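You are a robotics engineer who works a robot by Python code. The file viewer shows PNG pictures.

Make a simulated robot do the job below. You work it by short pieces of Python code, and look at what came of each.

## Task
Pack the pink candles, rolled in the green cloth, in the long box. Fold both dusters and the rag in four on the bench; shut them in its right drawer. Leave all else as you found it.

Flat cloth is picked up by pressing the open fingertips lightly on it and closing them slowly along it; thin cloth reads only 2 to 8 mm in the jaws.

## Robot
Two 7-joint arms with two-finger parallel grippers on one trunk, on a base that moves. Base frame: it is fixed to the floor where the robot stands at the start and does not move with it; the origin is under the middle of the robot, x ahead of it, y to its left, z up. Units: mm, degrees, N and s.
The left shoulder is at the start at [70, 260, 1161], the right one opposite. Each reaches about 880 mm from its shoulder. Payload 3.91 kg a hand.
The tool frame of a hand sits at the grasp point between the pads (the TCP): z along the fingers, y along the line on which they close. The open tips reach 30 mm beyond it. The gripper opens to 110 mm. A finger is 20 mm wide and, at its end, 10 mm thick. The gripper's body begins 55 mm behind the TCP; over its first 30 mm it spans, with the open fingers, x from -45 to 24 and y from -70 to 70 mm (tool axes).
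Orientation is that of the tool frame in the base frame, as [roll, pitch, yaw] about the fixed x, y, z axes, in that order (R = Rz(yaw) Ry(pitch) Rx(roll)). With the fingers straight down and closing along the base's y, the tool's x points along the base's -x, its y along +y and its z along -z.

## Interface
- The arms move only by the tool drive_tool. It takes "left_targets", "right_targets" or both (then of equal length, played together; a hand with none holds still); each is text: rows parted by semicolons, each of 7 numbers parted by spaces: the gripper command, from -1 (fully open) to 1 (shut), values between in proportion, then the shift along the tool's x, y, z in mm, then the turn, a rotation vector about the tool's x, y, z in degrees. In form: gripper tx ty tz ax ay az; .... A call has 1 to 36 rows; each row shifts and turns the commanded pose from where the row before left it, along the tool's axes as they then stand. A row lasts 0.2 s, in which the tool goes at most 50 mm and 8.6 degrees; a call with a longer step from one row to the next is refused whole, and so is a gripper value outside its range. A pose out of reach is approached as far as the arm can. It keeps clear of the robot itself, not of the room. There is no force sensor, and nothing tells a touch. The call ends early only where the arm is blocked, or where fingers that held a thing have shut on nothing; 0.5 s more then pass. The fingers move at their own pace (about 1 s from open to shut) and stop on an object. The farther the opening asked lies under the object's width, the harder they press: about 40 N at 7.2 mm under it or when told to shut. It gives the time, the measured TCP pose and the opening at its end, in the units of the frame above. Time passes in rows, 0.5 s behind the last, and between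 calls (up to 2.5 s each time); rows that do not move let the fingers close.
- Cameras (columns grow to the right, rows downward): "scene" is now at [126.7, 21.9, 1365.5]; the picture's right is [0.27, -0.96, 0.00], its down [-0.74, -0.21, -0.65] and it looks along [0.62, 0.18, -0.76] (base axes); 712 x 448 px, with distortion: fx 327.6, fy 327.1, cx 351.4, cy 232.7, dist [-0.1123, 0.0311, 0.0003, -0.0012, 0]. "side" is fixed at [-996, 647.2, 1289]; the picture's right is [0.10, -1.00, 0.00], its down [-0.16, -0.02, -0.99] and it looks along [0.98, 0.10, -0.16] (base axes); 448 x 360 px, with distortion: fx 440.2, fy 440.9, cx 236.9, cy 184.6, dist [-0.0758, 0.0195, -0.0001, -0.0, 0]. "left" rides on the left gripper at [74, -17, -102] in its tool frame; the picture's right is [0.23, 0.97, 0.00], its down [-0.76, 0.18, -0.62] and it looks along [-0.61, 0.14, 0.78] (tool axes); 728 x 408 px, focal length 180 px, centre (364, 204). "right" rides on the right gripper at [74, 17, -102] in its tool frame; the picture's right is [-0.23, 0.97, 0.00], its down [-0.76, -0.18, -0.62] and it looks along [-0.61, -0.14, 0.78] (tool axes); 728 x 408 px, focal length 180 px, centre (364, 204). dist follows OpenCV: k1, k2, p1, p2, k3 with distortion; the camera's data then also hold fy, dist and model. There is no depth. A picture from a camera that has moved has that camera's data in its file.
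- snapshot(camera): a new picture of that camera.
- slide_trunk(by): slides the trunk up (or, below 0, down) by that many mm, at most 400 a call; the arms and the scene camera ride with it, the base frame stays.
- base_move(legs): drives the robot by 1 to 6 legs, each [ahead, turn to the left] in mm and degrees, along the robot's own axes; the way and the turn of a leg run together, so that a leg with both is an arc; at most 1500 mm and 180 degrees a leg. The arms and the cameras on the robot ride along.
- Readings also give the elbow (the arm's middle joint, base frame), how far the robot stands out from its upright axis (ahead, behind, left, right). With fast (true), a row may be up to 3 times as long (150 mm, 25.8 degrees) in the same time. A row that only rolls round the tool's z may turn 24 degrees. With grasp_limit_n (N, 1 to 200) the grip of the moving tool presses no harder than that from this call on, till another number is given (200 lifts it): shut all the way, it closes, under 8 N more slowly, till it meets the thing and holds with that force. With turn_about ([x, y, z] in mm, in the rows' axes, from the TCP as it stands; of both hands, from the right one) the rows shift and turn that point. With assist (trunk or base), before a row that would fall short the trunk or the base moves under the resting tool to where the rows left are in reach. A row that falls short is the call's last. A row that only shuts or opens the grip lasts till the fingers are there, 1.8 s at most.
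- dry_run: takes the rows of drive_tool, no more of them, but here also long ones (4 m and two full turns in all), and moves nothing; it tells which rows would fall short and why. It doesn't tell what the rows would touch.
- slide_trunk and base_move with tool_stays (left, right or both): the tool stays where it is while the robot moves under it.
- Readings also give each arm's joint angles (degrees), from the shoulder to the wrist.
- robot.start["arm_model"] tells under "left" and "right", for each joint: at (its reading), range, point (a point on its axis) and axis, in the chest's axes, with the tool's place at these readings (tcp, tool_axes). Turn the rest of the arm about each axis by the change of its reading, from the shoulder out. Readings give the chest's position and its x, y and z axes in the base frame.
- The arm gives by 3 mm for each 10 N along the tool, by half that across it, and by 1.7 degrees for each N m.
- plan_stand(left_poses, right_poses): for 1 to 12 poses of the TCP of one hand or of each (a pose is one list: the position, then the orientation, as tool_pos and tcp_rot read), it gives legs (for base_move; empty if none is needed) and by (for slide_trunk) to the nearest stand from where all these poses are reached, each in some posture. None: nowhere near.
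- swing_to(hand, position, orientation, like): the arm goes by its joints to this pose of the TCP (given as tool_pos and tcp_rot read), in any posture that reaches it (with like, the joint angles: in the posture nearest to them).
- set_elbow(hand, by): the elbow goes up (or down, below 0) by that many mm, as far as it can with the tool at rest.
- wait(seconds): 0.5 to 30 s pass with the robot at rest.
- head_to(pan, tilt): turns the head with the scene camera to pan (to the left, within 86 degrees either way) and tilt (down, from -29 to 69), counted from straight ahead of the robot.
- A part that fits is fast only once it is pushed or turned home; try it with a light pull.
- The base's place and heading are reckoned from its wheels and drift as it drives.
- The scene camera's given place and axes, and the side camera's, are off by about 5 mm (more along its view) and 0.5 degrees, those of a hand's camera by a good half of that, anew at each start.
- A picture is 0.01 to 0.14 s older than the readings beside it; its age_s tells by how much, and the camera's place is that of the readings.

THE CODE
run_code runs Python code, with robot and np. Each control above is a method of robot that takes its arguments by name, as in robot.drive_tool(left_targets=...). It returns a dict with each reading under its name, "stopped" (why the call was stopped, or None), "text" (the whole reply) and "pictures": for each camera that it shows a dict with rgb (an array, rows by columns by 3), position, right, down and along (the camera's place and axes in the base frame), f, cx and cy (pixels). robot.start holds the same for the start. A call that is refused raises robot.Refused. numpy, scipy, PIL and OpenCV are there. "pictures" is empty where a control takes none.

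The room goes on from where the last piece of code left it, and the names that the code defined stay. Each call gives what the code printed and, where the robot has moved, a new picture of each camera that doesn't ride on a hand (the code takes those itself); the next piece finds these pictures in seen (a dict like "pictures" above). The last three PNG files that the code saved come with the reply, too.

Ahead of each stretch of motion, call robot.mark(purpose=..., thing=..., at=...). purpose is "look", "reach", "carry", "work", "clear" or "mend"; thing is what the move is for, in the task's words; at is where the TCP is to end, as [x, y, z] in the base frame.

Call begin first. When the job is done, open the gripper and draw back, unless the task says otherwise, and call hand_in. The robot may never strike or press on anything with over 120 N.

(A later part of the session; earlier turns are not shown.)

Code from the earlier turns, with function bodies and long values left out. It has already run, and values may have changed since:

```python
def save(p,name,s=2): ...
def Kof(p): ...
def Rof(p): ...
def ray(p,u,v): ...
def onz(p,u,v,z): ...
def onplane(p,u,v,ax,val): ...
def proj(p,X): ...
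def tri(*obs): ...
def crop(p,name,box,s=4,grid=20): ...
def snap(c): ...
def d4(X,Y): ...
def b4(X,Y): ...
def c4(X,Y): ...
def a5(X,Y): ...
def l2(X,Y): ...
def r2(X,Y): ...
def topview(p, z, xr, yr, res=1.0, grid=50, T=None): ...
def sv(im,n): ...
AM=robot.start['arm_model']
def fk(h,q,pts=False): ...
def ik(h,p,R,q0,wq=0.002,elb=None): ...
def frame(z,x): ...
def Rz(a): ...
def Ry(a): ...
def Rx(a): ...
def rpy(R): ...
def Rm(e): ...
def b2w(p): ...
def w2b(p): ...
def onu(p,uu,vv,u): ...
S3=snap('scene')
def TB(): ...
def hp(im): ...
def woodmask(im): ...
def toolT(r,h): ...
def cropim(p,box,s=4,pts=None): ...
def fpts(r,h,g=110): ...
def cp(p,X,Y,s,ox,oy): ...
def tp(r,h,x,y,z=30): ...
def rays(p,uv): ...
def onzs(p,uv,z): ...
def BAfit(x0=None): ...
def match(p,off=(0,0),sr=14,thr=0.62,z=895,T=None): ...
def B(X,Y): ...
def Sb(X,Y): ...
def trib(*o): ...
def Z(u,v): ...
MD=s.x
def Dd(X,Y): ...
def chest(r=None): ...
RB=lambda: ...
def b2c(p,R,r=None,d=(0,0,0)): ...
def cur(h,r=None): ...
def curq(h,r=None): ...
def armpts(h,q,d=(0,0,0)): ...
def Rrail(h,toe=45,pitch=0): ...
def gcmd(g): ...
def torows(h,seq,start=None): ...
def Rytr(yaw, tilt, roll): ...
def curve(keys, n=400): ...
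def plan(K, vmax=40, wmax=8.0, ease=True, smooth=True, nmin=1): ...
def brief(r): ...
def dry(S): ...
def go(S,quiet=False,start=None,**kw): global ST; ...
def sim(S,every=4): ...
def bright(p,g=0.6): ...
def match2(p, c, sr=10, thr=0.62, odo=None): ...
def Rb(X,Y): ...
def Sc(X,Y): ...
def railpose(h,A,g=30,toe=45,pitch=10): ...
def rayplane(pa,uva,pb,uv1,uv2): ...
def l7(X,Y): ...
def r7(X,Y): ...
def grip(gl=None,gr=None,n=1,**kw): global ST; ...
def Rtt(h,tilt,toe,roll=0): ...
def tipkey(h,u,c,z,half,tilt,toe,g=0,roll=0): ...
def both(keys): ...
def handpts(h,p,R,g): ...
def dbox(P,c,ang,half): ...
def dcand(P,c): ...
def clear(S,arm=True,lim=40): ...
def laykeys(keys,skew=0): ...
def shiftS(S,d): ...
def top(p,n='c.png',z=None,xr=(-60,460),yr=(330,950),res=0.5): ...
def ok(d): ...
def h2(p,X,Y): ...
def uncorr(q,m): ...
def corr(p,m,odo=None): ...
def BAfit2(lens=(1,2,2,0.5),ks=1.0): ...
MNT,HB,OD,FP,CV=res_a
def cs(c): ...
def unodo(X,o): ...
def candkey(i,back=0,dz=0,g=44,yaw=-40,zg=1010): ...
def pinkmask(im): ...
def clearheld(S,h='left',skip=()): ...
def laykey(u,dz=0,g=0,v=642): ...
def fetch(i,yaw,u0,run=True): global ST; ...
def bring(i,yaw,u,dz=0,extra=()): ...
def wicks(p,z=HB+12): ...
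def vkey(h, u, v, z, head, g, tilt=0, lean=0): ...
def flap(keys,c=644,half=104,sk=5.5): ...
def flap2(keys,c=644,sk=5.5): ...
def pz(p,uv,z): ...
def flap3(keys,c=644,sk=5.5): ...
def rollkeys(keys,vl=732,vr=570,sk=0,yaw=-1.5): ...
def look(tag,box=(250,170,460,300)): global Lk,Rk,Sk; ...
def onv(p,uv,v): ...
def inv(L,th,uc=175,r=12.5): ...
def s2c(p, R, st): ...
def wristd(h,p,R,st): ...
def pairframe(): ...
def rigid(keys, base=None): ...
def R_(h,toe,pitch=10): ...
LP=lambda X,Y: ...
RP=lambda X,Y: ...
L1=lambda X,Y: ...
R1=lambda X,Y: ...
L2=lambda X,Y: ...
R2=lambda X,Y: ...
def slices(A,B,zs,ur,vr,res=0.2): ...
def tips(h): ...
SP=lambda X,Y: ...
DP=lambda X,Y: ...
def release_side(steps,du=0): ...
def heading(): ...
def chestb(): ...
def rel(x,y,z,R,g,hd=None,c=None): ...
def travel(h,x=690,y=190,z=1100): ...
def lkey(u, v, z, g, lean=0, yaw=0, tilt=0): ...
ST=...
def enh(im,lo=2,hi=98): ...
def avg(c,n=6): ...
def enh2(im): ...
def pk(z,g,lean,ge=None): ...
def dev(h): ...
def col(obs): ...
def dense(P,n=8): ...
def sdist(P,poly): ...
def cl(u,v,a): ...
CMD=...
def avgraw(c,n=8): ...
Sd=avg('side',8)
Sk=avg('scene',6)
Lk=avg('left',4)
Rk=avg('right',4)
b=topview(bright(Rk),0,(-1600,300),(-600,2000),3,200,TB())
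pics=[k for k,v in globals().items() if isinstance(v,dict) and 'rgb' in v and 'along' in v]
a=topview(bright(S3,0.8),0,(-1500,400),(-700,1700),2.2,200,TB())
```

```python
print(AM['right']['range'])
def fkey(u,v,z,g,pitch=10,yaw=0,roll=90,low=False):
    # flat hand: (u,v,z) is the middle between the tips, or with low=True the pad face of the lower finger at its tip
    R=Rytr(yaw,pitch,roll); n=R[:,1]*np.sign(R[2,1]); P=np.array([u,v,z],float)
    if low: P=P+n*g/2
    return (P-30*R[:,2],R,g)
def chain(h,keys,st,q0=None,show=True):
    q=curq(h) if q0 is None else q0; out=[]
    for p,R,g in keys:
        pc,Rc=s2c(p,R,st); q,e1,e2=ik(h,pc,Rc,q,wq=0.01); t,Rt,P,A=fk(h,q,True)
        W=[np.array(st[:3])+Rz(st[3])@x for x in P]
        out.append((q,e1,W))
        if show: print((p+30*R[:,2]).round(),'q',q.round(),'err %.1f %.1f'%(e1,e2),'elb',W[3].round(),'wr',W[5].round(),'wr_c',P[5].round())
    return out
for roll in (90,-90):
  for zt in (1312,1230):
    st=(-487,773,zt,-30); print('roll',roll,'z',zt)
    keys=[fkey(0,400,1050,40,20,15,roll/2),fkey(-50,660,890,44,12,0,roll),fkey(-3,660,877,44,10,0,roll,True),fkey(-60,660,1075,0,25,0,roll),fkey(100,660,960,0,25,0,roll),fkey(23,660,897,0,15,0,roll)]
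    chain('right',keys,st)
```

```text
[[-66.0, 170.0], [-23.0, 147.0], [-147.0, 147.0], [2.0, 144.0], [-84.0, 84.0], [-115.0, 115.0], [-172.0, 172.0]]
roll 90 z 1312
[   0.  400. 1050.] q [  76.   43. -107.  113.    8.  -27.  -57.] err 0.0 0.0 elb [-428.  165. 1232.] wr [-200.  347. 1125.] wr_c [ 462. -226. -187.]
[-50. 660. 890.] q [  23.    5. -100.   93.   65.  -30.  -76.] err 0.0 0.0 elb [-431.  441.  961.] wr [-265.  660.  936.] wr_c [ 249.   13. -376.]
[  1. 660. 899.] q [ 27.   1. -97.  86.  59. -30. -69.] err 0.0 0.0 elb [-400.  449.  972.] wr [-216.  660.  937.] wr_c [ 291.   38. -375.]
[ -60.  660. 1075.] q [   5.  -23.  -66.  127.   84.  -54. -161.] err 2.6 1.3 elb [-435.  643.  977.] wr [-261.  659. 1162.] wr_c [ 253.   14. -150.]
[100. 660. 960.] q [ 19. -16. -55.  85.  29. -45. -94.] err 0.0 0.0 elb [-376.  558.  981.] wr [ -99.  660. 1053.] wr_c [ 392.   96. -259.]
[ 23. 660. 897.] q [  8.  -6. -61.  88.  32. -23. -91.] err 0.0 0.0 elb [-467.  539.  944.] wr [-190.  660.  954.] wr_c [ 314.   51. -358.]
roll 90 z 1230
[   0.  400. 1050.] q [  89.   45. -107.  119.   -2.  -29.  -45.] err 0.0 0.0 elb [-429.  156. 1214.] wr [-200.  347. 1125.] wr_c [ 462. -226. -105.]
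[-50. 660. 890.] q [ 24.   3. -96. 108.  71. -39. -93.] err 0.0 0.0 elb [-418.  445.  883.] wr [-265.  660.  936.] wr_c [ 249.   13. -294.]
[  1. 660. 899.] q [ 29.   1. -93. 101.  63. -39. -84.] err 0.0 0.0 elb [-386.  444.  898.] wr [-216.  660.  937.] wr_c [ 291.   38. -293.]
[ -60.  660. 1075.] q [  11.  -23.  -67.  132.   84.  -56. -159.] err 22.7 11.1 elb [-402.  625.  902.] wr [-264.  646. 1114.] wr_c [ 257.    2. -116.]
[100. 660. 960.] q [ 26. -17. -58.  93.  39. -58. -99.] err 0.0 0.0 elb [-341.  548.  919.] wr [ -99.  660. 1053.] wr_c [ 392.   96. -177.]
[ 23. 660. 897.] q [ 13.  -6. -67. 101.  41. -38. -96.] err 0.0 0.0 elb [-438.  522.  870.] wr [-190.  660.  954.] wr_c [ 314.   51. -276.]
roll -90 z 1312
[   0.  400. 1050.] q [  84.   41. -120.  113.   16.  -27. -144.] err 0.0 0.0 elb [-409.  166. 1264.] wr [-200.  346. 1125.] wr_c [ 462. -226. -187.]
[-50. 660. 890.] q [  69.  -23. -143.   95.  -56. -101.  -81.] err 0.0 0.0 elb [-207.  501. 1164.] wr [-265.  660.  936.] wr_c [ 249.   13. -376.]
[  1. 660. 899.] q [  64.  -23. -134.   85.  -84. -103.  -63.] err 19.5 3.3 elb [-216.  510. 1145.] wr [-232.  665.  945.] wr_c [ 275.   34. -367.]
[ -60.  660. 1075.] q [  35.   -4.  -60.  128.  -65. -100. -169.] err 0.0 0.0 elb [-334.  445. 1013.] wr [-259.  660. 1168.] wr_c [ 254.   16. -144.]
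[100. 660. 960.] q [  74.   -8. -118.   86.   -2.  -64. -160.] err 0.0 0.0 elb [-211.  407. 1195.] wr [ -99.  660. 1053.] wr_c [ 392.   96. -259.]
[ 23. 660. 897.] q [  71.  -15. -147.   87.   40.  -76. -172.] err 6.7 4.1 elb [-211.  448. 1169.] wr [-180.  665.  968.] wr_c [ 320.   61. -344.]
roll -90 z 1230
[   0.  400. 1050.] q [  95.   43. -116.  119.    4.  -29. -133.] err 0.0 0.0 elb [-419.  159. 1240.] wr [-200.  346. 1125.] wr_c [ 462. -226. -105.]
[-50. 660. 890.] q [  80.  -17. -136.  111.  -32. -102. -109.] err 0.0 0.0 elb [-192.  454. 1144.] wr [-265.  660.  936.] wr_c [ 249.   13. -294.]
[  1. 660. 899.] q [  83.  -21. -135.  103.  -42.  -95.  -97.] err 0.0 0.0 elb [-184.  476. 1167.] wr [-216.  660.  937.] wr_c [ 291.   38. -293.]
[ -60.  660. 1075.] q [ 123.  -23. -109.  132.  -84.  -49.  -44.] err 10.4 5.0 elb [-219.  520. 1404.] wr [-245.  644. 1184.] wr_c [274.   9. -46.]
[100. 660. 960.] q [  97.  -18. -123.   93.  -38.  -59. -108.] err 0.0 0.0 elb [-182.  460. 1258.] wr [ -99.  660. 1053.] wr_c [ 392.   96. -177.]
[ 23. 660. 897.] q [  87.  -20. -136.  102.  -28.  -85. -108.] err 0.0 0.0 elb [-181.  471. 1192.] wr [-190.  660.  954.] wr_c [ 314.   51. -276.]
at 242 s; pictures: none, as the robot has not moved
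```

```python
def arc(st,d,a):
    if abs(a)<1e-6: ch=d
    else: ch=d*np.sin(np.radians(a/2))/np.radians(a/2)
    h=np.radians(st[3]+a/2); return (st[0]+ch*np.cos(h),st[1]+ch*np.sin(h),st[2],st[3]+a)
def marg(h,out):
    lo,hi=np.array(AM[h]['range']).T
    return round(min(min((q-lo).min(),(hi-q).min()) for q,e,W in out)),round(max(e for q,e,W in out),1)
st0=(*chestb()[:2],1312,heading())
for d,a in [(-200,0),(-200,15),(-200,30),(-240,10),(-240,20),(-240,30),(-170,30),(-170,40),(-280,15)]:
    st=arc(st0,d,a)
    L=chain('left',[lkey(88,660,882,90,0,-90),lkey(124,660,882,90,0,-90)],st,show=False)
    s='d%d a%d st %s left %s q4 %d |'%(d,a,np.round(st),marg('left',L),L[-1][0][3])
    for yaw in (0,15,30):
        keys=[fkey(0,400,1050,40,20,25,45),fkey(-50,660,890,44,12,yaw),fkey(-3,660,877,44,10,yaw,90,True),fkey(-40,660,980,0,18,yaw),fkey(-50,660,1075,0,25,yaw),fkey(100,660,960,0,25,yaw),fkey(23,660,897,0,15,yaw)]
        o=chain('right',keys,st,show=False); wc=Rz(st[3]).T@(o[4][2][5]-np.array(st[:3]))
        s+=' yaw%d %s wr_c %s'%(yaw,marg('right',o),wc[:2].round())
    print(s)
```

```text
d-200 a0 st [-444.  748. 1312.  -30.] left (22, np.float64(0.0)) q4 90 | yaw0 (0, np.float64(4.5)) wr_c [211.  18.] yaw15 (0, np.float64(2.1)) wr_c [244. -21.] yaw30 (10, np.float64(0.0)) wr_c [286. -52.]
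d-200 a15 st [-455.  724. 1312.  -15.] left (18, np.float64(0.0)) q4 71 | yaw0 (0, np.float64(6.2)) wr_c [212. -13.] yaw15 (0, np.float64(5.5)) wr_c [233. -58.] yaw30 (2, np.float64(0.0)) wr_c [267. -98.]
d-200 a30 st [-462.  699. 1312.    0.] left (3, np.float64(0.0)) q4 43 | yaw0 (0, np.float64(7.3)) wr_c [207. -43.] yaw15 (0, np.float64(17.0)) wr_c [221. -78.] yaw30 (0, np.float64(24.9)) wr_c [ 253. -126.]
d-240 a10 st [-488.  749. 1312.  -20.] left (15, np.float64(0.0)) q4 66 | yaw0 (0, np.float64(4.7)) wr_c [254.  -6.] yaw15 (0, np.float64(2.1)) wr_c [279. -49.] yaw30 (10, np.float64(0.0)) wr_c [314. -87.]
d-240 a20 st [-495.  730. 1312.  -10.] left (11, np.float64(0.0)) q4 47 | yaw0 (0, np.float64(6.1)) wr_c [251. -30.] yaw15 (0, np.float64(4.8)) wr_c [268. -76.] yaw30 (4, np.float64(0.0)) wr_c [ 298. -120.]
d-240 a30 st [-500.  709. 1312.    0.] left (0, np.float64(7.6)) q4 37 | yaw0 (0, np.float64(7.3)) wr_c [246. -53.] yaw15 (0, np.float64(6.9)) wr_c [ 255. -101.] yaw30 (0, np.float64(3.3)) wr_c [ 280. -148.]
d-170 a30 st [-433.  692. 1312.    0.] left (9, np.float64(0.0)) q4 57 | yaw0 (0, np.float64(6.5)) wr_c [178. -35.] yaw15 (0, np.float64(20.9)) wr_c [191. -64.] yaw30 (0, np.float64(36.0)) wr_c [ 224. -110.]
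d-170 a40 st [-435.  677. 1312.   10.] left (0, np.float64(7.8)) q4 35 | yaw0 (0, np.float64(11.8)) wr_c [177. -42.] yaw15 (0, np.float64(29.2)) wr_c [179. -69.] yaw30 (0, np.float64(48.5)) wr_c [ 198. -117.]
d-280 a15 st [-529.  755. 1312.  -15.] left (10, np.float64(0.0)) q4 32 | yaw0 (0, np.float64(3.4)) wr_c [294. -22.] yaw15 (0, np.float64(0.4)) wr_c [314. -68.] yaw30 (13, np.float64(0.0)) wr_c [ 346. -109.]
at 242 s; pictures: none, as the robot has not moved
```

```python
for d,a,zt in [(-220,0,1312),(-220,10,1312),(-250,0,1312),(-250,10,1312),(-280,0,1312),(-280,10,1312)]:
    st=arc(st0,d,a); st=(st[0],st[1],zt,st[3])
    L=chain('left',[lkey(88,660,882,90,0,-90),lkey(124,660,882,90,0,-90)],st,show=False)
    s='d%d a%d st %s left %s q4 %d |'%(d,a,np.round(st),marg('left',L),L[-1][0][3])
    for yaw in (0,10,20):
        keys=[fkey(0,400,1050,40,20,25,45),fkey(-50,660,890,44,12,yaw),fkey(-3,660,877,44,10,yaw,90,True),fkey(-25,660,980,0,32,yaw),fkey(-35,660,1080,0,55,yaw),fkey(100,660,960,0,45,yaw),fkey(23,660,897,0,18,yaw)]
        o=chain('right',keys,st,show=False); wc=Rz(st[3]).T@(o[4][2][5]-np.array(st[:3]))
        s+=' yaw%d %s wr_c %s'%(yaw,marg('right',o),wc[:2].round())
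    print(s)
st=arc(st0,-250,10); yaw=10
o=chain('right',[fkey(0,400,1050,40,20,25,45),fkey(-50,660,890,44,12,yaw),fkey(-3,660,877,44,10,yaw,90,True),fkey(-25,660,980,0,32,yaw),fkey(-35,660,1080,0,55,yaw),fkey(100,660,960,0,45,yaw),fkey(23,660,897,0,18,yaw)],st)
```

```text
d-220 a0 st [-462.  758. 1312.  -30.] left (20, np.float64(0.0)) q4 85 | yaw0 (0, np.float64(6.9)) wr_c [309.  60.] yaw10 (0, np.float64(3.3)) wr_c [321.  45.] yaw20 (0, np.float64(2.4)) wr_c [336.  31.]
d-220 a10 st [-470.  741. 1312.  -20.] left (18, np.float64(0.0)) q4 72 | yaw0 (0, np.float64(53.0)) wr_c [291.  -9.] yaw10 (0, np.float64(8.9)) wr_c [326.   3.] yaw20 (0, np.float64(6.8)) wr_c [337. -12.]
d-250 a0 st [-488.  773. 1312.  -30.] left (18, np.float64(0.0)) q4 76 | yaw0 (0, np.float64(1.9)) wr_c [339.  64.] yaw10 (0, np.float64(0.0)) wr_c [352.  47.] yaw20 (12, np.float64(0.0)) wr_c [367.  31.]
d-250 a10 st [-497.  754. 1312.  -20.] left (13, np.float64(0.0)) q4 62 | yaw0 (0, np.float64(51.7)) wr_c [332. -10.] yaw10 (0, np.float64(4.7)) wr_c [356.   4.] yaw20 (0, np.float64(3.4)) wr_c [368. -12.]
d-280 a0 st [-514.  788. 1312.  -30.] left (15, np.float64(0.0)) q4 67 | yaw0 (0, np.float64(0.0)) wr_c [369.  65.] yaw10 (3, np.float64(0.0)) wr_c [382.  47.] yaw20 (12, np.float64(0.0)) wr_c [397.  31.]
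d-280 a10 st [-524.  766. 1312.  -20.] left (11, np.float64(0.0)) q4 49 | yaw0 (0, np.float64(3.6)) wr_c [377.  22.] yaw10 (0, np.float64(0.2)) wr_c [387.   4.] yaw20 (11, np.float64(0.0)) wr_c [400. -14.]
[   0.  400. 1050.] q [  78.   55. -111.  116.   10.  -18.  -60.] err 0.0 0.0 elb [-404.  129. 1250.] wr [-187.  313. 1125.] wr_c [ 442. -309. -187.]
[-50. 660. 890.] q [  25.   13. -100.  100.   63.  -30.  -73.] err 0.0 0.0 elb [-393.  380.  971.] wr [-262.  623.  936.] wr_c [ 266.  -43. -376.]
[  1. 661. 899.] q [ 30.  11. -97.  93.  57. -30. -66.] err 0.0 0.0 elb [-362.  386.  982.] wr [-213.  623.  937.] wr_c [ 312.  -25. -375.]
[-25. 660. 980.] q [ 37.   6. -91. 117.  74. -73. -96.] err 0.0 0.0 elb [-312.  399. 1007.] wr [-209.  628. 1097.] wr_c [ 314.  -20. -215.]
[ -35.  660. 1080.] q [  28.  -13.  -44.  122.    0. -115.  -73.] err 4.7 2.0 elb [-306.  522. 1001.] wr [-161.  636. 1253.] wr_c [356.   4. -59.]
[100. 660. 960.] q [ 28. -10. -43.  91.   1. -75. -73.] err 0.0 0.0 elb [-309.  500.  998.] wr [ -53.  633. 1116.] wr_c [ 459.   38. -196.]
[ 23. 660. 897.] q [  7.   1. -53.  97.  23. -30. -88.] err 0.0 0.0 elb [-453.  481.  939.] wr [-183.  624.  965.] wr_c [ 340.  -15. -347.]
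at 242 s; pictures: none, as the robot has not moved
```

```python
def fkey(u,v,z,g,pitch=10,toe=0,roll=90,low=False,dr=0):
    # flat hand working along heading dr; pitch about the cloth's cross axis; toe in the cloth's plane
    R=Rz(dr)@Ry(pitch)@Rz(toe)@frame([1,0,0],[0,0,1])@Rz(roll); n=R[:,1]*np.sign(R[2,1] if abs(R[2,1])>1e-6 else 1); P=np.array([u,v,z],float)
    if low: P=P+n*g/2
    return (P-30*R[:,2],R,g)
def fam(h,key,st):
    # all elbow places that reach: best margin
    lo,hi=np.array(AM[h]['range']).T; pc,Rc=s2c(key[0],key[1],st); res=[]
    rng=np.random.default_rng(0)
    for i in range(14):
        q0=lo+(hi-lo)*rng.uniform(.15,.85,7); q,e1,e2=ik(h,pc,Rc,q0,wq=0.002)
        if e1<1 and e2<1:
            P=fk(h,q,True)[2]; res.append((round(min((q-lo).min(),(hi-q).min())),round(P[3][2]+st[2]),q.round().astype(int).tolist()))
    return sorted(res,key=lambda r:r[1])
for d in (-230,-270):
  st=arc(st0,d,0)
  for toe in (15,25,35):
    for ph in (30,45):
        keys=[fkey(0,400,1050,40,20,30,45),fkey(-50,660,890,44,12,toe),fkey(-3,660,877,44,10,toe,90,True),fkey(-25,660,980,0,(10+ph)/2,toe),fkey(-35,660,1080,0,ph,toe),fkey(100,660,960,0,ph,toe),fkey(23,660,897,0,18,toe)]
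        o=chain('right',keys,st,show=False); print(d,toe,ph,marg('right',o),'hi q',o[4][0].round(),'elb',o[4][2][3].round(),'grasp q',o[2][0].round(),o[2][2][3].round())
```

```text
-230 15 30 (12, np.float64(0.0)) hi q [ 26.  -3. -70. 128.  46. -83. -97.] elb [-363.  454.  980.] grasp q [ 32.  10. -99.  93.  43. -25. -57.] [-386.  374.  990.]
-230 15 45 (3, np.float64(0.0)) hi q [  29.   -9.  -61.  125.   39. -104.  -93.] elb [-328.  483.  998.] grasp q [ 32.  10. -99.  93.  43. -25. -57.] [-386.  374.  990.]
-230 25 30 (16, np.float64(0.0)) hi q [  78.   14. -100.  128.  -21.  -57.   25.] elb [-253.  267. 1230.] grasp q [  38.   14. -101.   93.   33.  -18.  -47.] [-374.  337. 1013.]
-230 25 45 (20, np.float64(0.0)) hi q [ 91.   8. -99. 124. -44. -40.  59.] elb [-224.  292. 1316.] grasp q [  38.   14. -101.   93.   33.  -18.  -47.] [-374.  337. 1013.]
-230 35 30 (19, np.float64(0.0)) hi q [ 75.  20. -99. 125. -12. -41.  13.] elb [-283.  241. 1212.] grasp q [  43.   16. -102.   90.   24.   -7.  -39.] [-362.  314. 1035.]
-230 35 45 (22, np.float64(0.0)) hi q [ 86.  16. -98. 122. -31. -30.  42.] elb [-254.  254. 1280.] grasp q [  43.   16. -102.   90.   24.   -7.  -39.] [-362.  314. 1035.]
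-270 15 30 (21, np.float64(0.0)) hi q [ 70.   9. -83. 123. -52. -65.  38.] elb [-279.  322. 1183.] grasp q [ 35.  10. -97.  88.  38. -23. -51.] [-403.  386. 1002.]
-270 15 45 (2, np.float64(0.0)) hi q [  26.  -15.  -50.  119.   37. -102. -105.] elb [-363.  543.  997.] grasp q [ 35.  10. -97.  88.  38. -23. -51.] [-403.  386. 1002.]
-270 25 30 (22, np.float64(0.0)) hi q [ 74.  16. -92. 122. -25. -50.  19.] elb [-304.  278. 1206.] grasp q [ 40.  13. -99.  87.  28. -15. -42.] [-394.  355. 1023.]
-270 25 45 (23, np.float64(0.0)) hi q [ 85.  11. -92. 117. -46. -35.  49.] elb [-271.  296. 1280.] grasp q [ 40.  13. -99.  87.  28. -15. -42.] [-394.  355. 1023.]
-270 35 30 (26, np.float64(0.0)) hi q [ 73.  21. -94. 118. -16. -33.  12.] elb [-324.  258. 1206.] grasp q [ 45.  15. -99.  84.  20.  -3. -35.] [-384.  336. 1042.]
-270 35 45 (25, np.float64(0.0)) hi q [ 83.  17. -93. 114. -33. -24.  36.] elb [-296.  269. 1262.] grasp q [ 45.  15. -99.  84.  20.  -3. -35.] [-384.  336. 1042.]
at 242 s; pictures: none, as the robot has not moved
```

```python
robot.mark(purpose='reach',thing='orange duster (overhanging end)',at=b2w([-30,648,900]).tolist())
ST=robot.base_move(legs=[[-260,0]],tool_stays='left'); brief(ST); dev('left'); print(heading())
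Sk=cs('scene'); save(Sk,'a.png',2); m=match2(Sk['raw'],'scene')
```

```text
left [ 87.3 660.7 912. ] z [  -0.    0. -100.] x [   1. -100.   -0.] gap 90.0 q [  90.   17. -122.   81.  -59.    5.  -85.] elb [  57.  861. 1296.]
right [   9.6  271.4 1100.2] z [ 96.  23. -17.] x [17.  4. 99.] gap 29.5 q [  80.   46. -110.   93.   18.   -4.  -97.] elb [-448.  161. 1253.]
t 247.7 stopped None chest [-496.3  777.7 1311.3]
left dpos [-0.7  0.7  2.2] drot(bench axes) [0.2 0.2 0.4] tip [ 87.2 660.8 882. ] gap 90.0
-29.716362914501847
scene 179 [-2.  2.] [0.6 0.9]
at 248 s; pictures: scene, side, a.png
```

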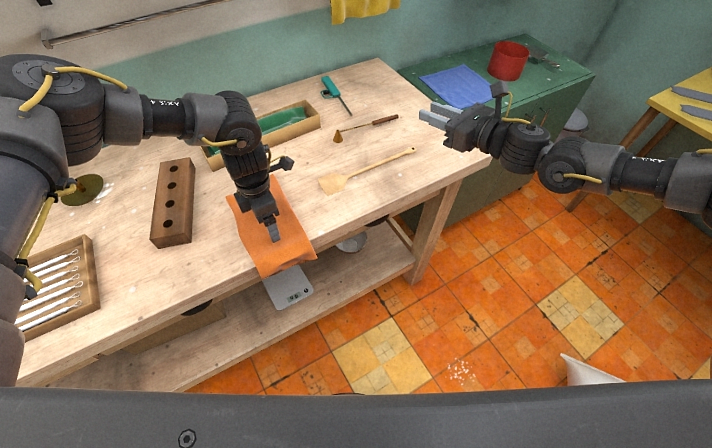

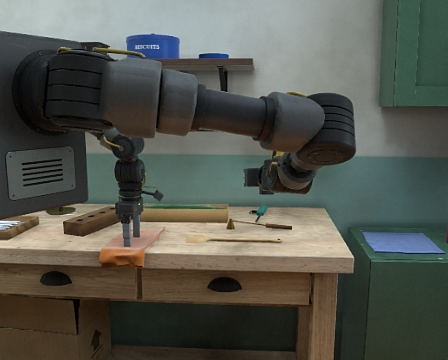

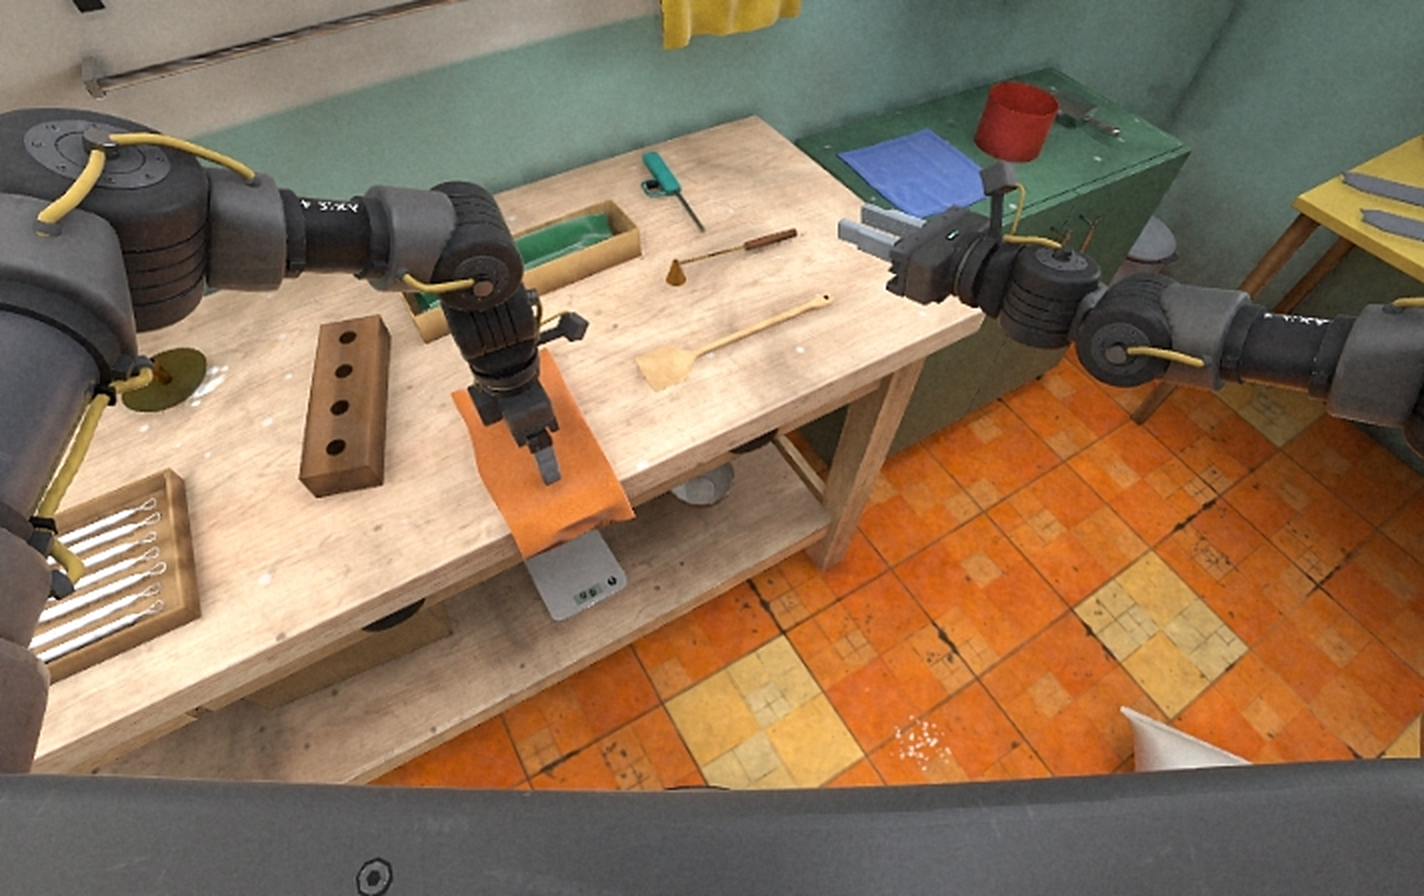

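```python
K={'right':[fkey(0,400,1040,40,15,28,45),fkey(-45,570,925,50,12,28,86),fkey(-45,640,858,50,10,28,90,True)]}
S=plan(K,42,8); n=len(S['right'])
us=np.r_[np.full(n-5,88.),[93,102,111,118,121]]
S['left']=[lkey(u,660,879.8,90,0,-90) for u in us]
d=dry(S); clear(S)
if ok(d['text']):
    go(S,start=CMD); CMD={h:S[h][-1][:2] for h in S}; dev('left'); dev('right')
    Rk=avg('right',3); Sk=avg('scene',3); Sd=avg('side',4)
    sv(cropim(Rk,(150,0,600,300),3),'a.png'); crop(Sk,'b.png',(220,180,380,310),7,10); crop(Sd,'c.png',(80,205,220,300),8,10)
```

```text
15 rows: every row is in reach
right {} ikerr 0.0 qmin [  39.   19. -110.   93.   11.  -12.  -93.] qmax [  80.   46. -103.  105.   31.   -0.  -42.]
left {'bench': (-0.1, 0)} ikerr 0.0 qmin [  90.   16. -123.   73.  -59.    5.  -91.] qmax [  90.   17. -122.   81.  -58.    9.  -85.]
left [120.8 661.  912.2] z [  -0.    0. -100.] x [   1. -100.   -0.] gap 90.0 q [  90.   16. -123.   73.  -58.    9.  -90.] elb [  56.  856. 1295.]
right [-64.7 626.3 886.8] z [ 87.  47. -15.] x [ 46. -88.  -8.] gap 50.4 q [  39.   19. -102.   92.   31.  -11.  -43.] elb [-415.  321. 1022.]
t 252.1 stopped None chest [-495.8  777.5 1311.4]
left dpos [-0.2  1.   2.4] drot(bench axes) [0.2 0.2 0.4] tip [120.6 661.1 882.2] gap 90.0
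right dpos [ 2.1  0.4 -0.4] drot(bench axes) [ 0.1  0.1 -0. ] tip [-38.6 640.4 882.2] gap 50.4
at 252 s; pictures: scene, side, a.png, b.png, c.png
```

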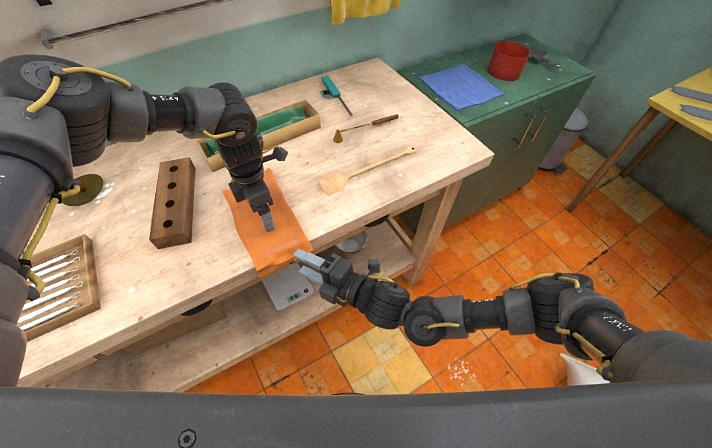

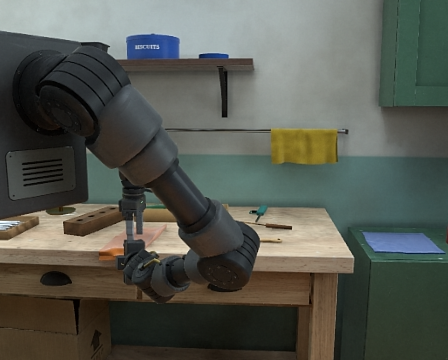

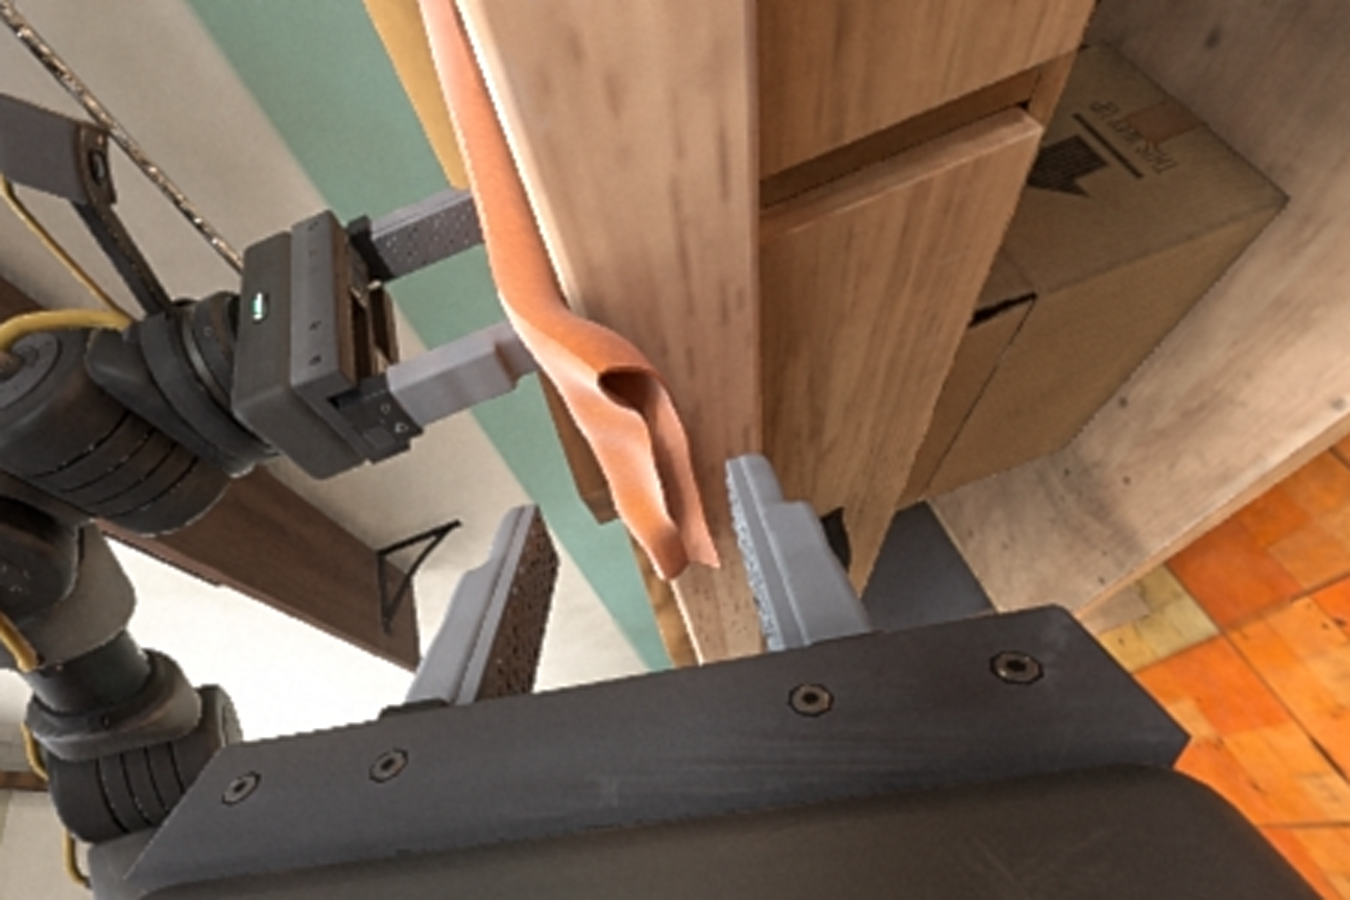

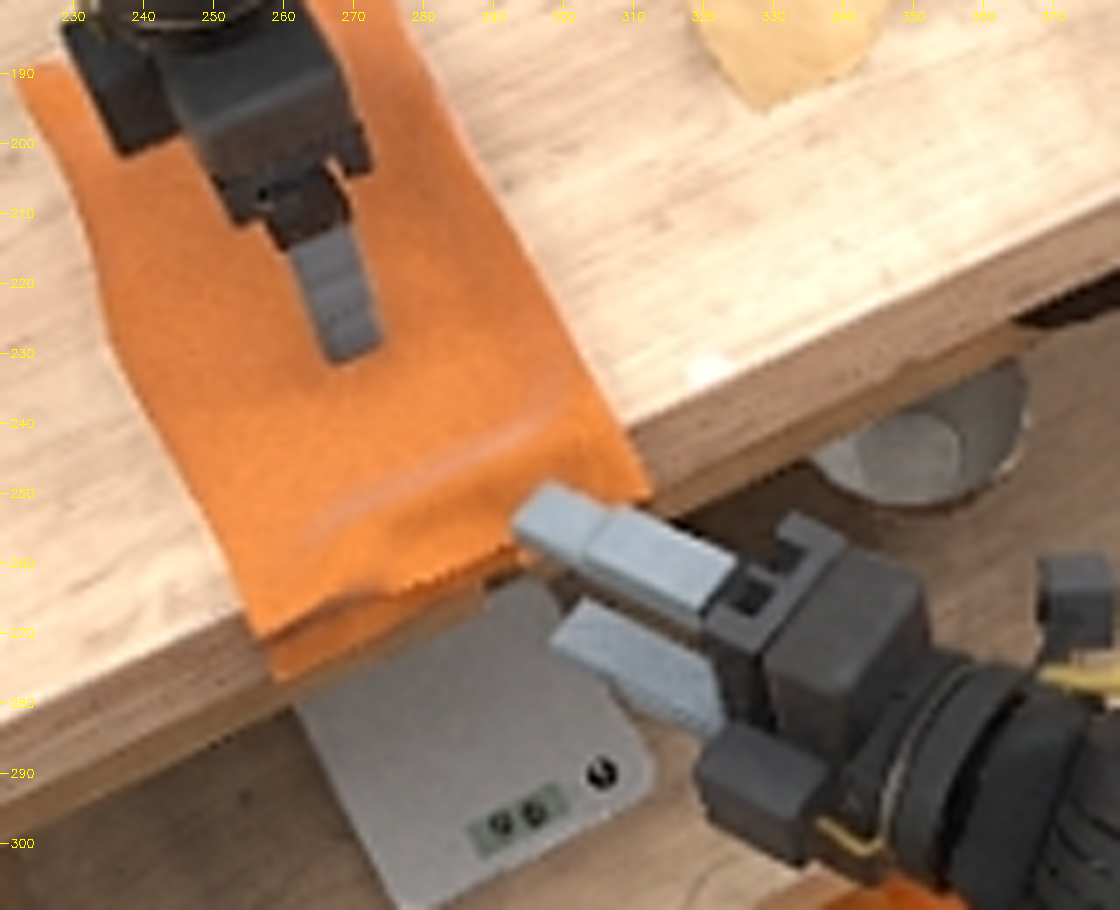

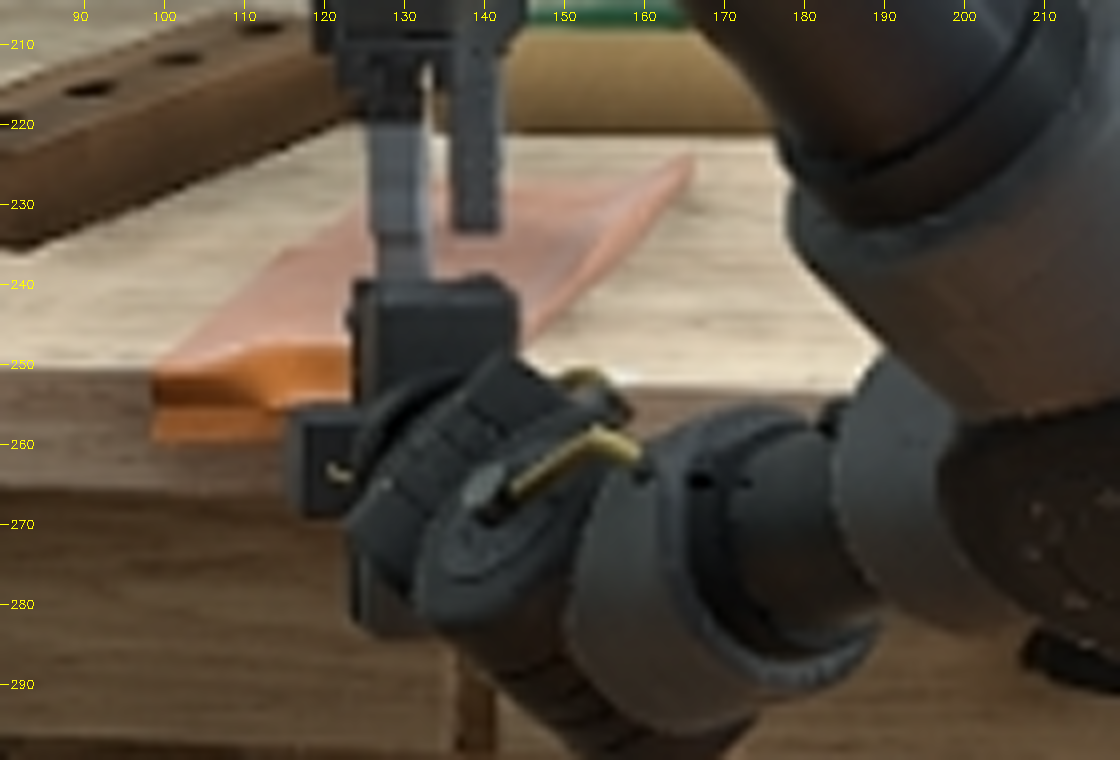

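```python
RPx=lambda X,Y: cp(Rk,X,Y,3,150,0); SPx=lambda X,Y: cp(Sk,X,Y,7,220,180); DPx=lambda X,Y: cp(Sd,X,Y,8,80,205)
print('bottom far corner',trib((Rk,*RPx(719,567)),(Sk,*SPx(272,682))),trib((Sd,*DPx(152,442)),(Sk,*SPx(272,682))))
print('top far corner',trib((Rk,*RPx(668,580)),(Sk,*SPx(256,639))))
print('spine corner',trib((Rk,*RPx(625,368)),(Sk,*SPx(653,497))))
for X,Y in [(0,722),(235,612),(630,426),(1120,198)]: print('edge',w2b(onz(Sk,*SPx(X,Y),880)).round(1))
for X,Y in [(520,160),(470,30),(565,290),(695,660)]: print('edge R',w2b(onu(Rk,*RPx(X,Y),-3)).round(1) if False else '', end='')
for v in (640,660,680):
    print(v,onv(Rk,RPx(685,440),v),onv(Rk,RPx(692,480),v),onv(Rk,RPx(650,430),v),onv(Rk,RPx(660,480),v))
print(w2b(Rk['position']))
im=cropim(Rk,(150,0,600,300),3,[b2w([-3,v,z]) for v in range(540,800,20) for z in (880,835)]); sv(im,'a.png')
```

```text
bottom far corner (array([-18.1, 732.1, 857.4]), [1.0, 1.0]) (array([-15. , 730.6, 852. ]), [2.1, 2.1])
top far corner (array([-15.8, 730.5, 880.7]), [0.5, 0.5])
spine corner (array([-29.4, 600.3, 873.8]), [1.4, 1.4])
edge [ -3.2 810.6 880. ]
edge [ -3.6 733.  880. ]
edge [ -3.9 594.9 880. ]
edge [ -4.9 404.5 880. ]
edge R edge R edge R edge R 640 [-22. 640. 862.] [-36. 640. 865.] [-14. 640. 870.] [-32. 640. 873.]
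660 [ -5. 660. 859.] [-21. 660. 862.] [  5. 660. 869.] [-16. 660. 872.]
680 [ 12. 680. 857.] [ -6. 680. 860.] [ 23. 680. 867.] [ -1. 680. 871.]
[-125.5  517.   879.1]
at 252 s; pictures: a.png
```

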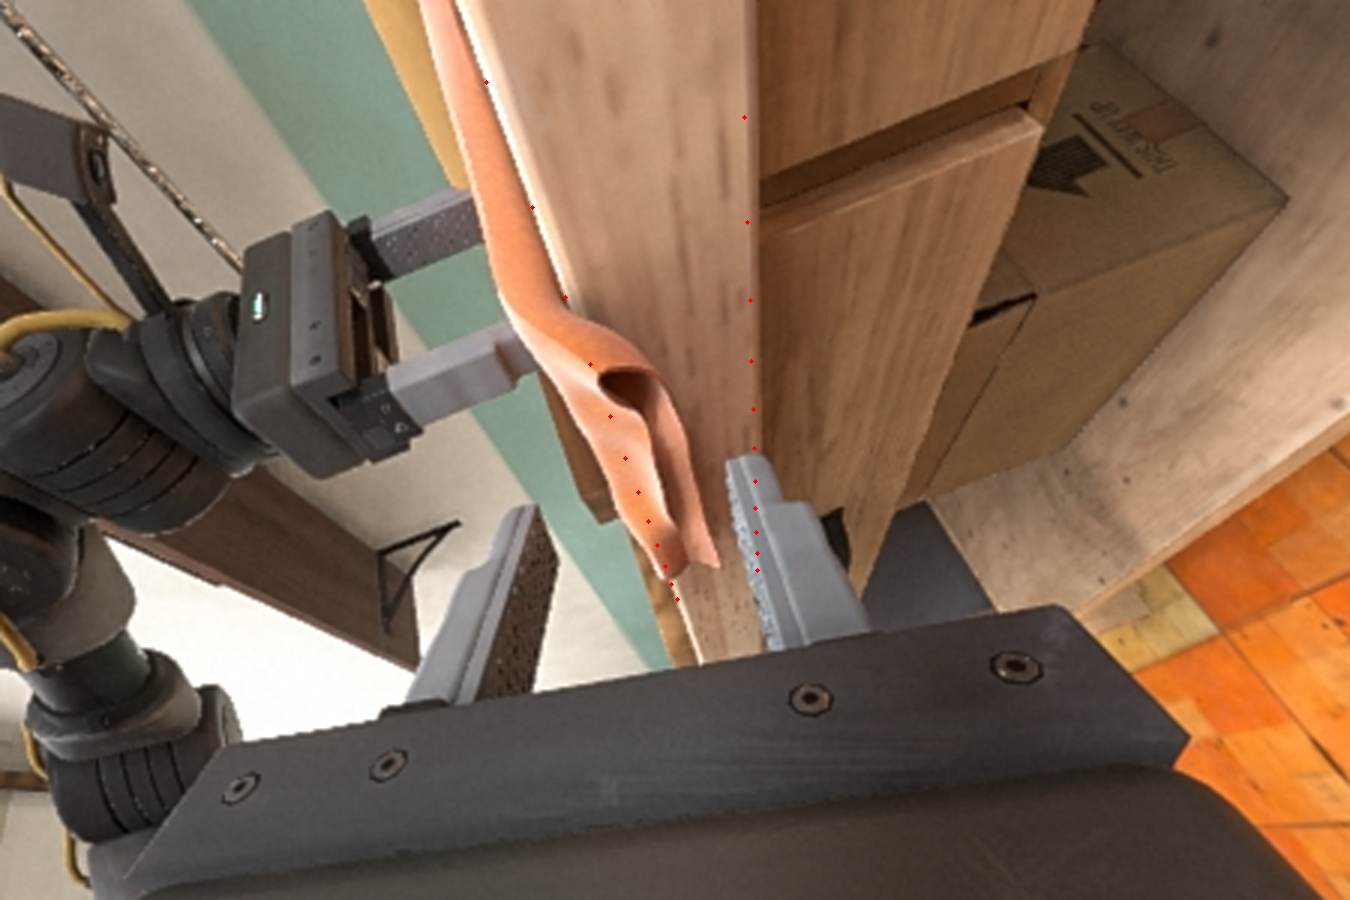

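```python
F=lambda u,v,z,g,p=10:fkey(u,v,z,g,p,28,90,True)
S={'right':[F(-33,648,852,50),F(-18,658,850,50),F(-11.5,663,850,50),F(-11.5,663,854,50),F(-11.5,663,862,47),F(-13,663,870,44),F(-14,663,876,40),F(-13,663,877,40),F(-12,663,877,40),F(-11.5,663,877,40)],
   'left':[lkey(u,660,879.8,90,0,-90) for u in [121]*7+[117,110,106]]}
d=dry(S)
if ok(d['text']):
    go(S,start=CMD); CMD={h:S[h][-1][:2] for h in S}; dev('left'); dev('right')
    Rk=avg('right',3); Sk=avg('scene',3)
    sv(cropim(Rk,(230,60,500,240),5),'a.png'); crop(Sk,'b.png',(220,180,380,310),7,10)
```

```text
10 rows: every row is in reach
left [105.8 661.1 912.4] z [  -0.    0. -100.] x [   1. -100.   -0.] gap 90.0 q [  90.   17. -122.   77.  -59.    7.  -88.] elb [  57.  860. 1296.]
right [-33.1 648.8 900.8] z [ 87.  47. -15.] x [ 46. -88.  -8.] gap 40.3 q [  40.   14. -100.   90.   28.  -13.  -42.] elb [-389.  341. 1024.]
t 254.4 stopped None chest [-495.8  777.5 1311.4]
left dpos [-0.2  1.1  2.6] drot(bench axes) [0.2 0.2 0.4] tip [105.7 661.2 882.4] gap 90.0
right dpos [ 1.  -0.1 -0.5] drot(bench axes) [ 0.1  0.1 -0. ] tip [ -7.  662.9 896.2] gap 40.3
at 255 s; pictures: scene, side, a.png, b.png
```

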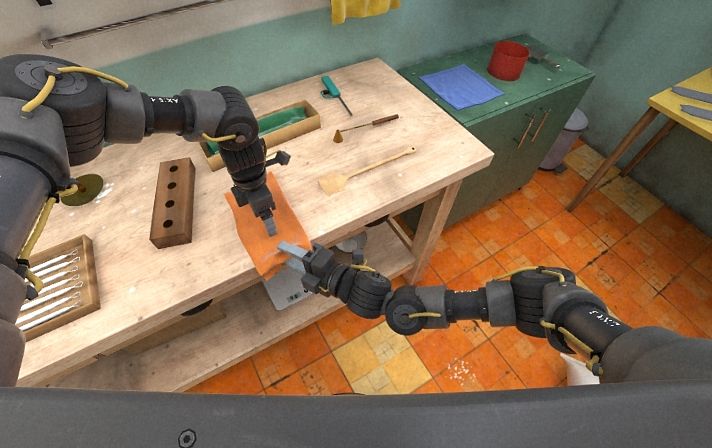

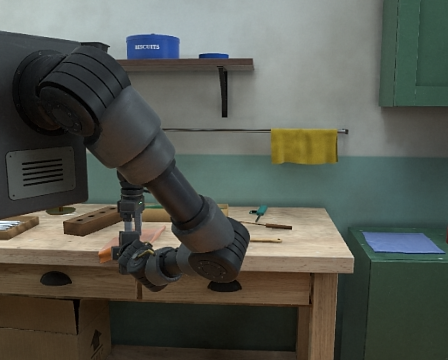

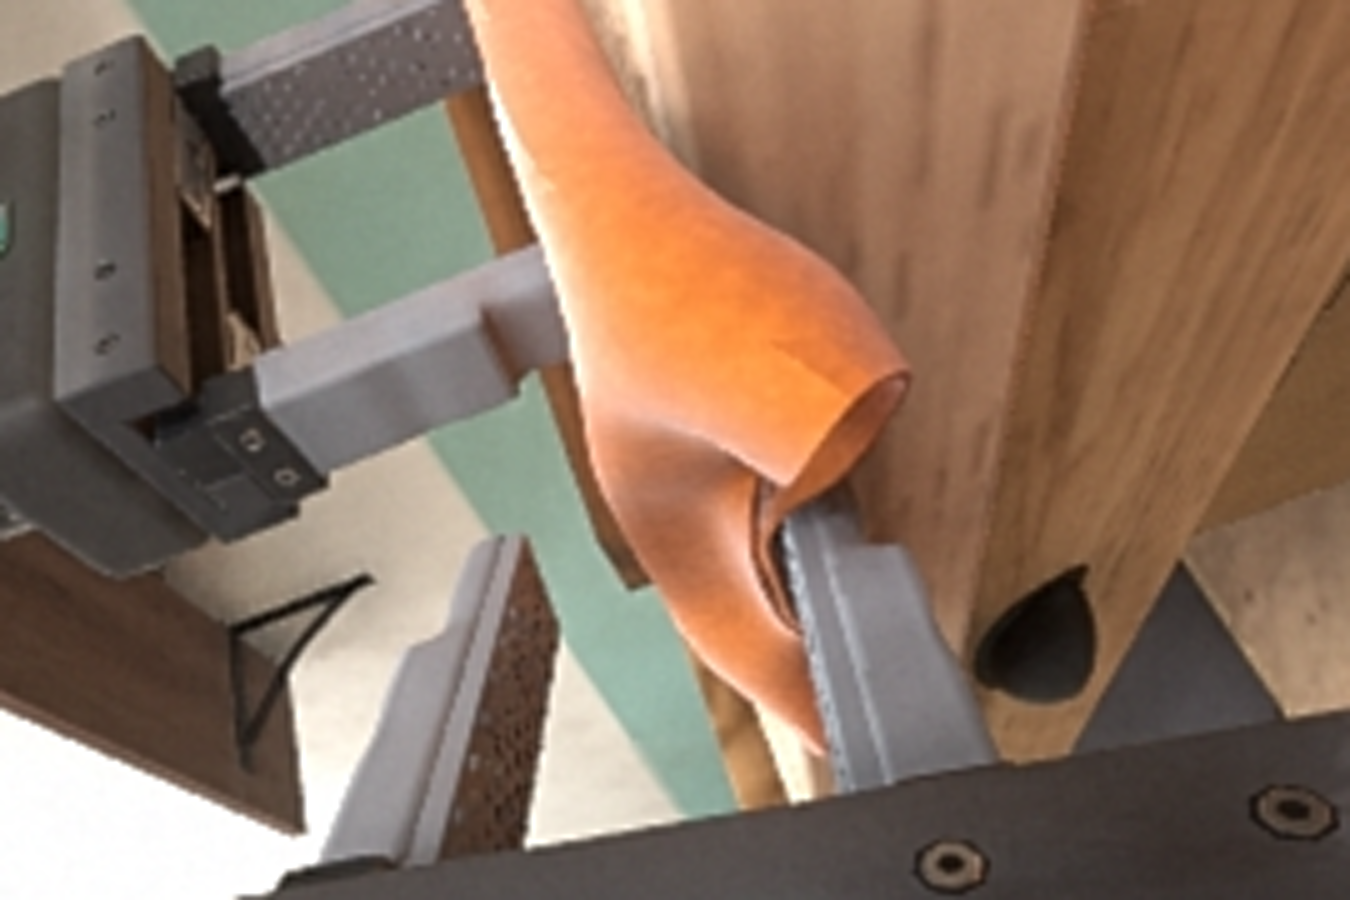

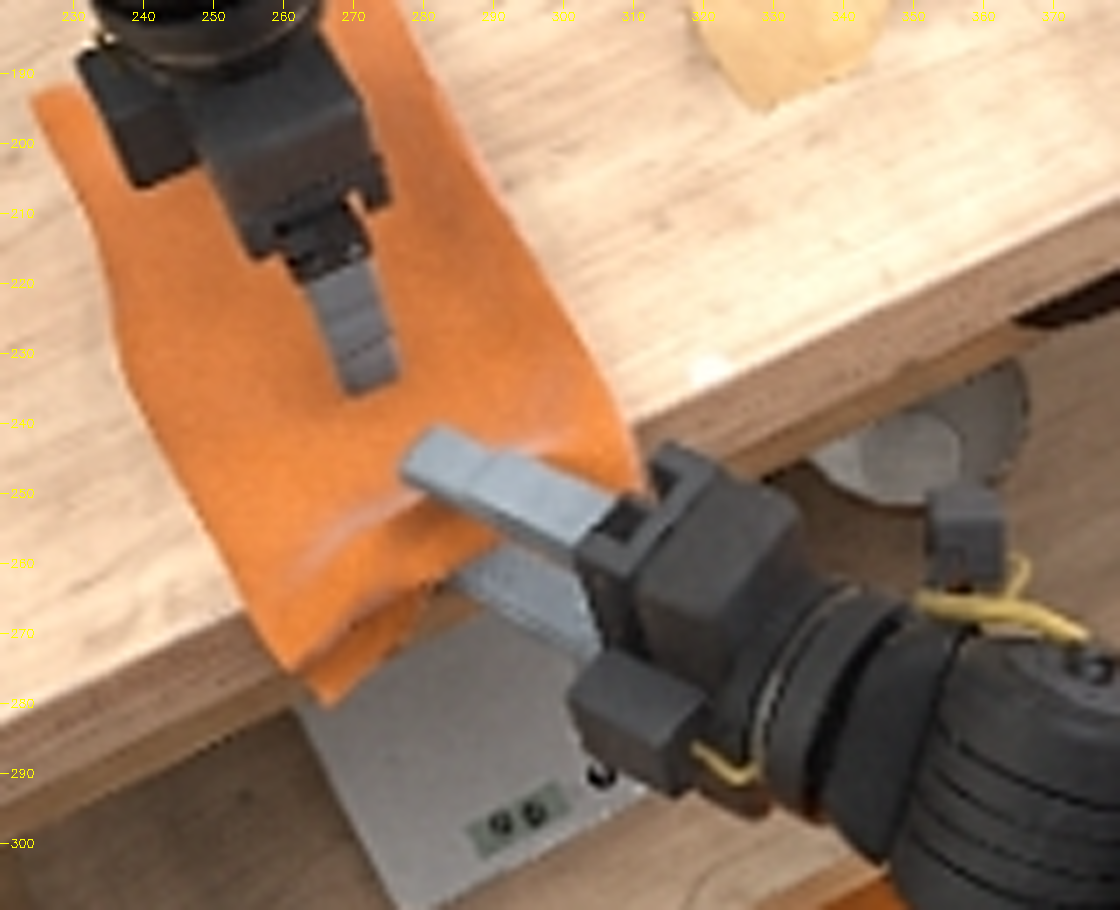

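```python
def padpts(h,g=None,side=1,zs=(30,20,10,0,-10)):
    p,R=cur(h); g=ST[h+'_finger_gap'] if g is None else g
    return [b2w(p+R@np.array([x,side*g/2,z])) for z in zs for x in (-10,10)]
sv(cropim(Rk,(350,130,430,230),11,padpts('right')),'a.png'); sv(cropim(Sk,(255,235,325,290),16,padpts('right')),'b.png')
Lk=avg('left',3); sv(cropim(Lk,(380,60,640,260),5,padpts('right')),'c.png')
```

```text
at 255 s; pictures: a.png, b.png, c.png
```

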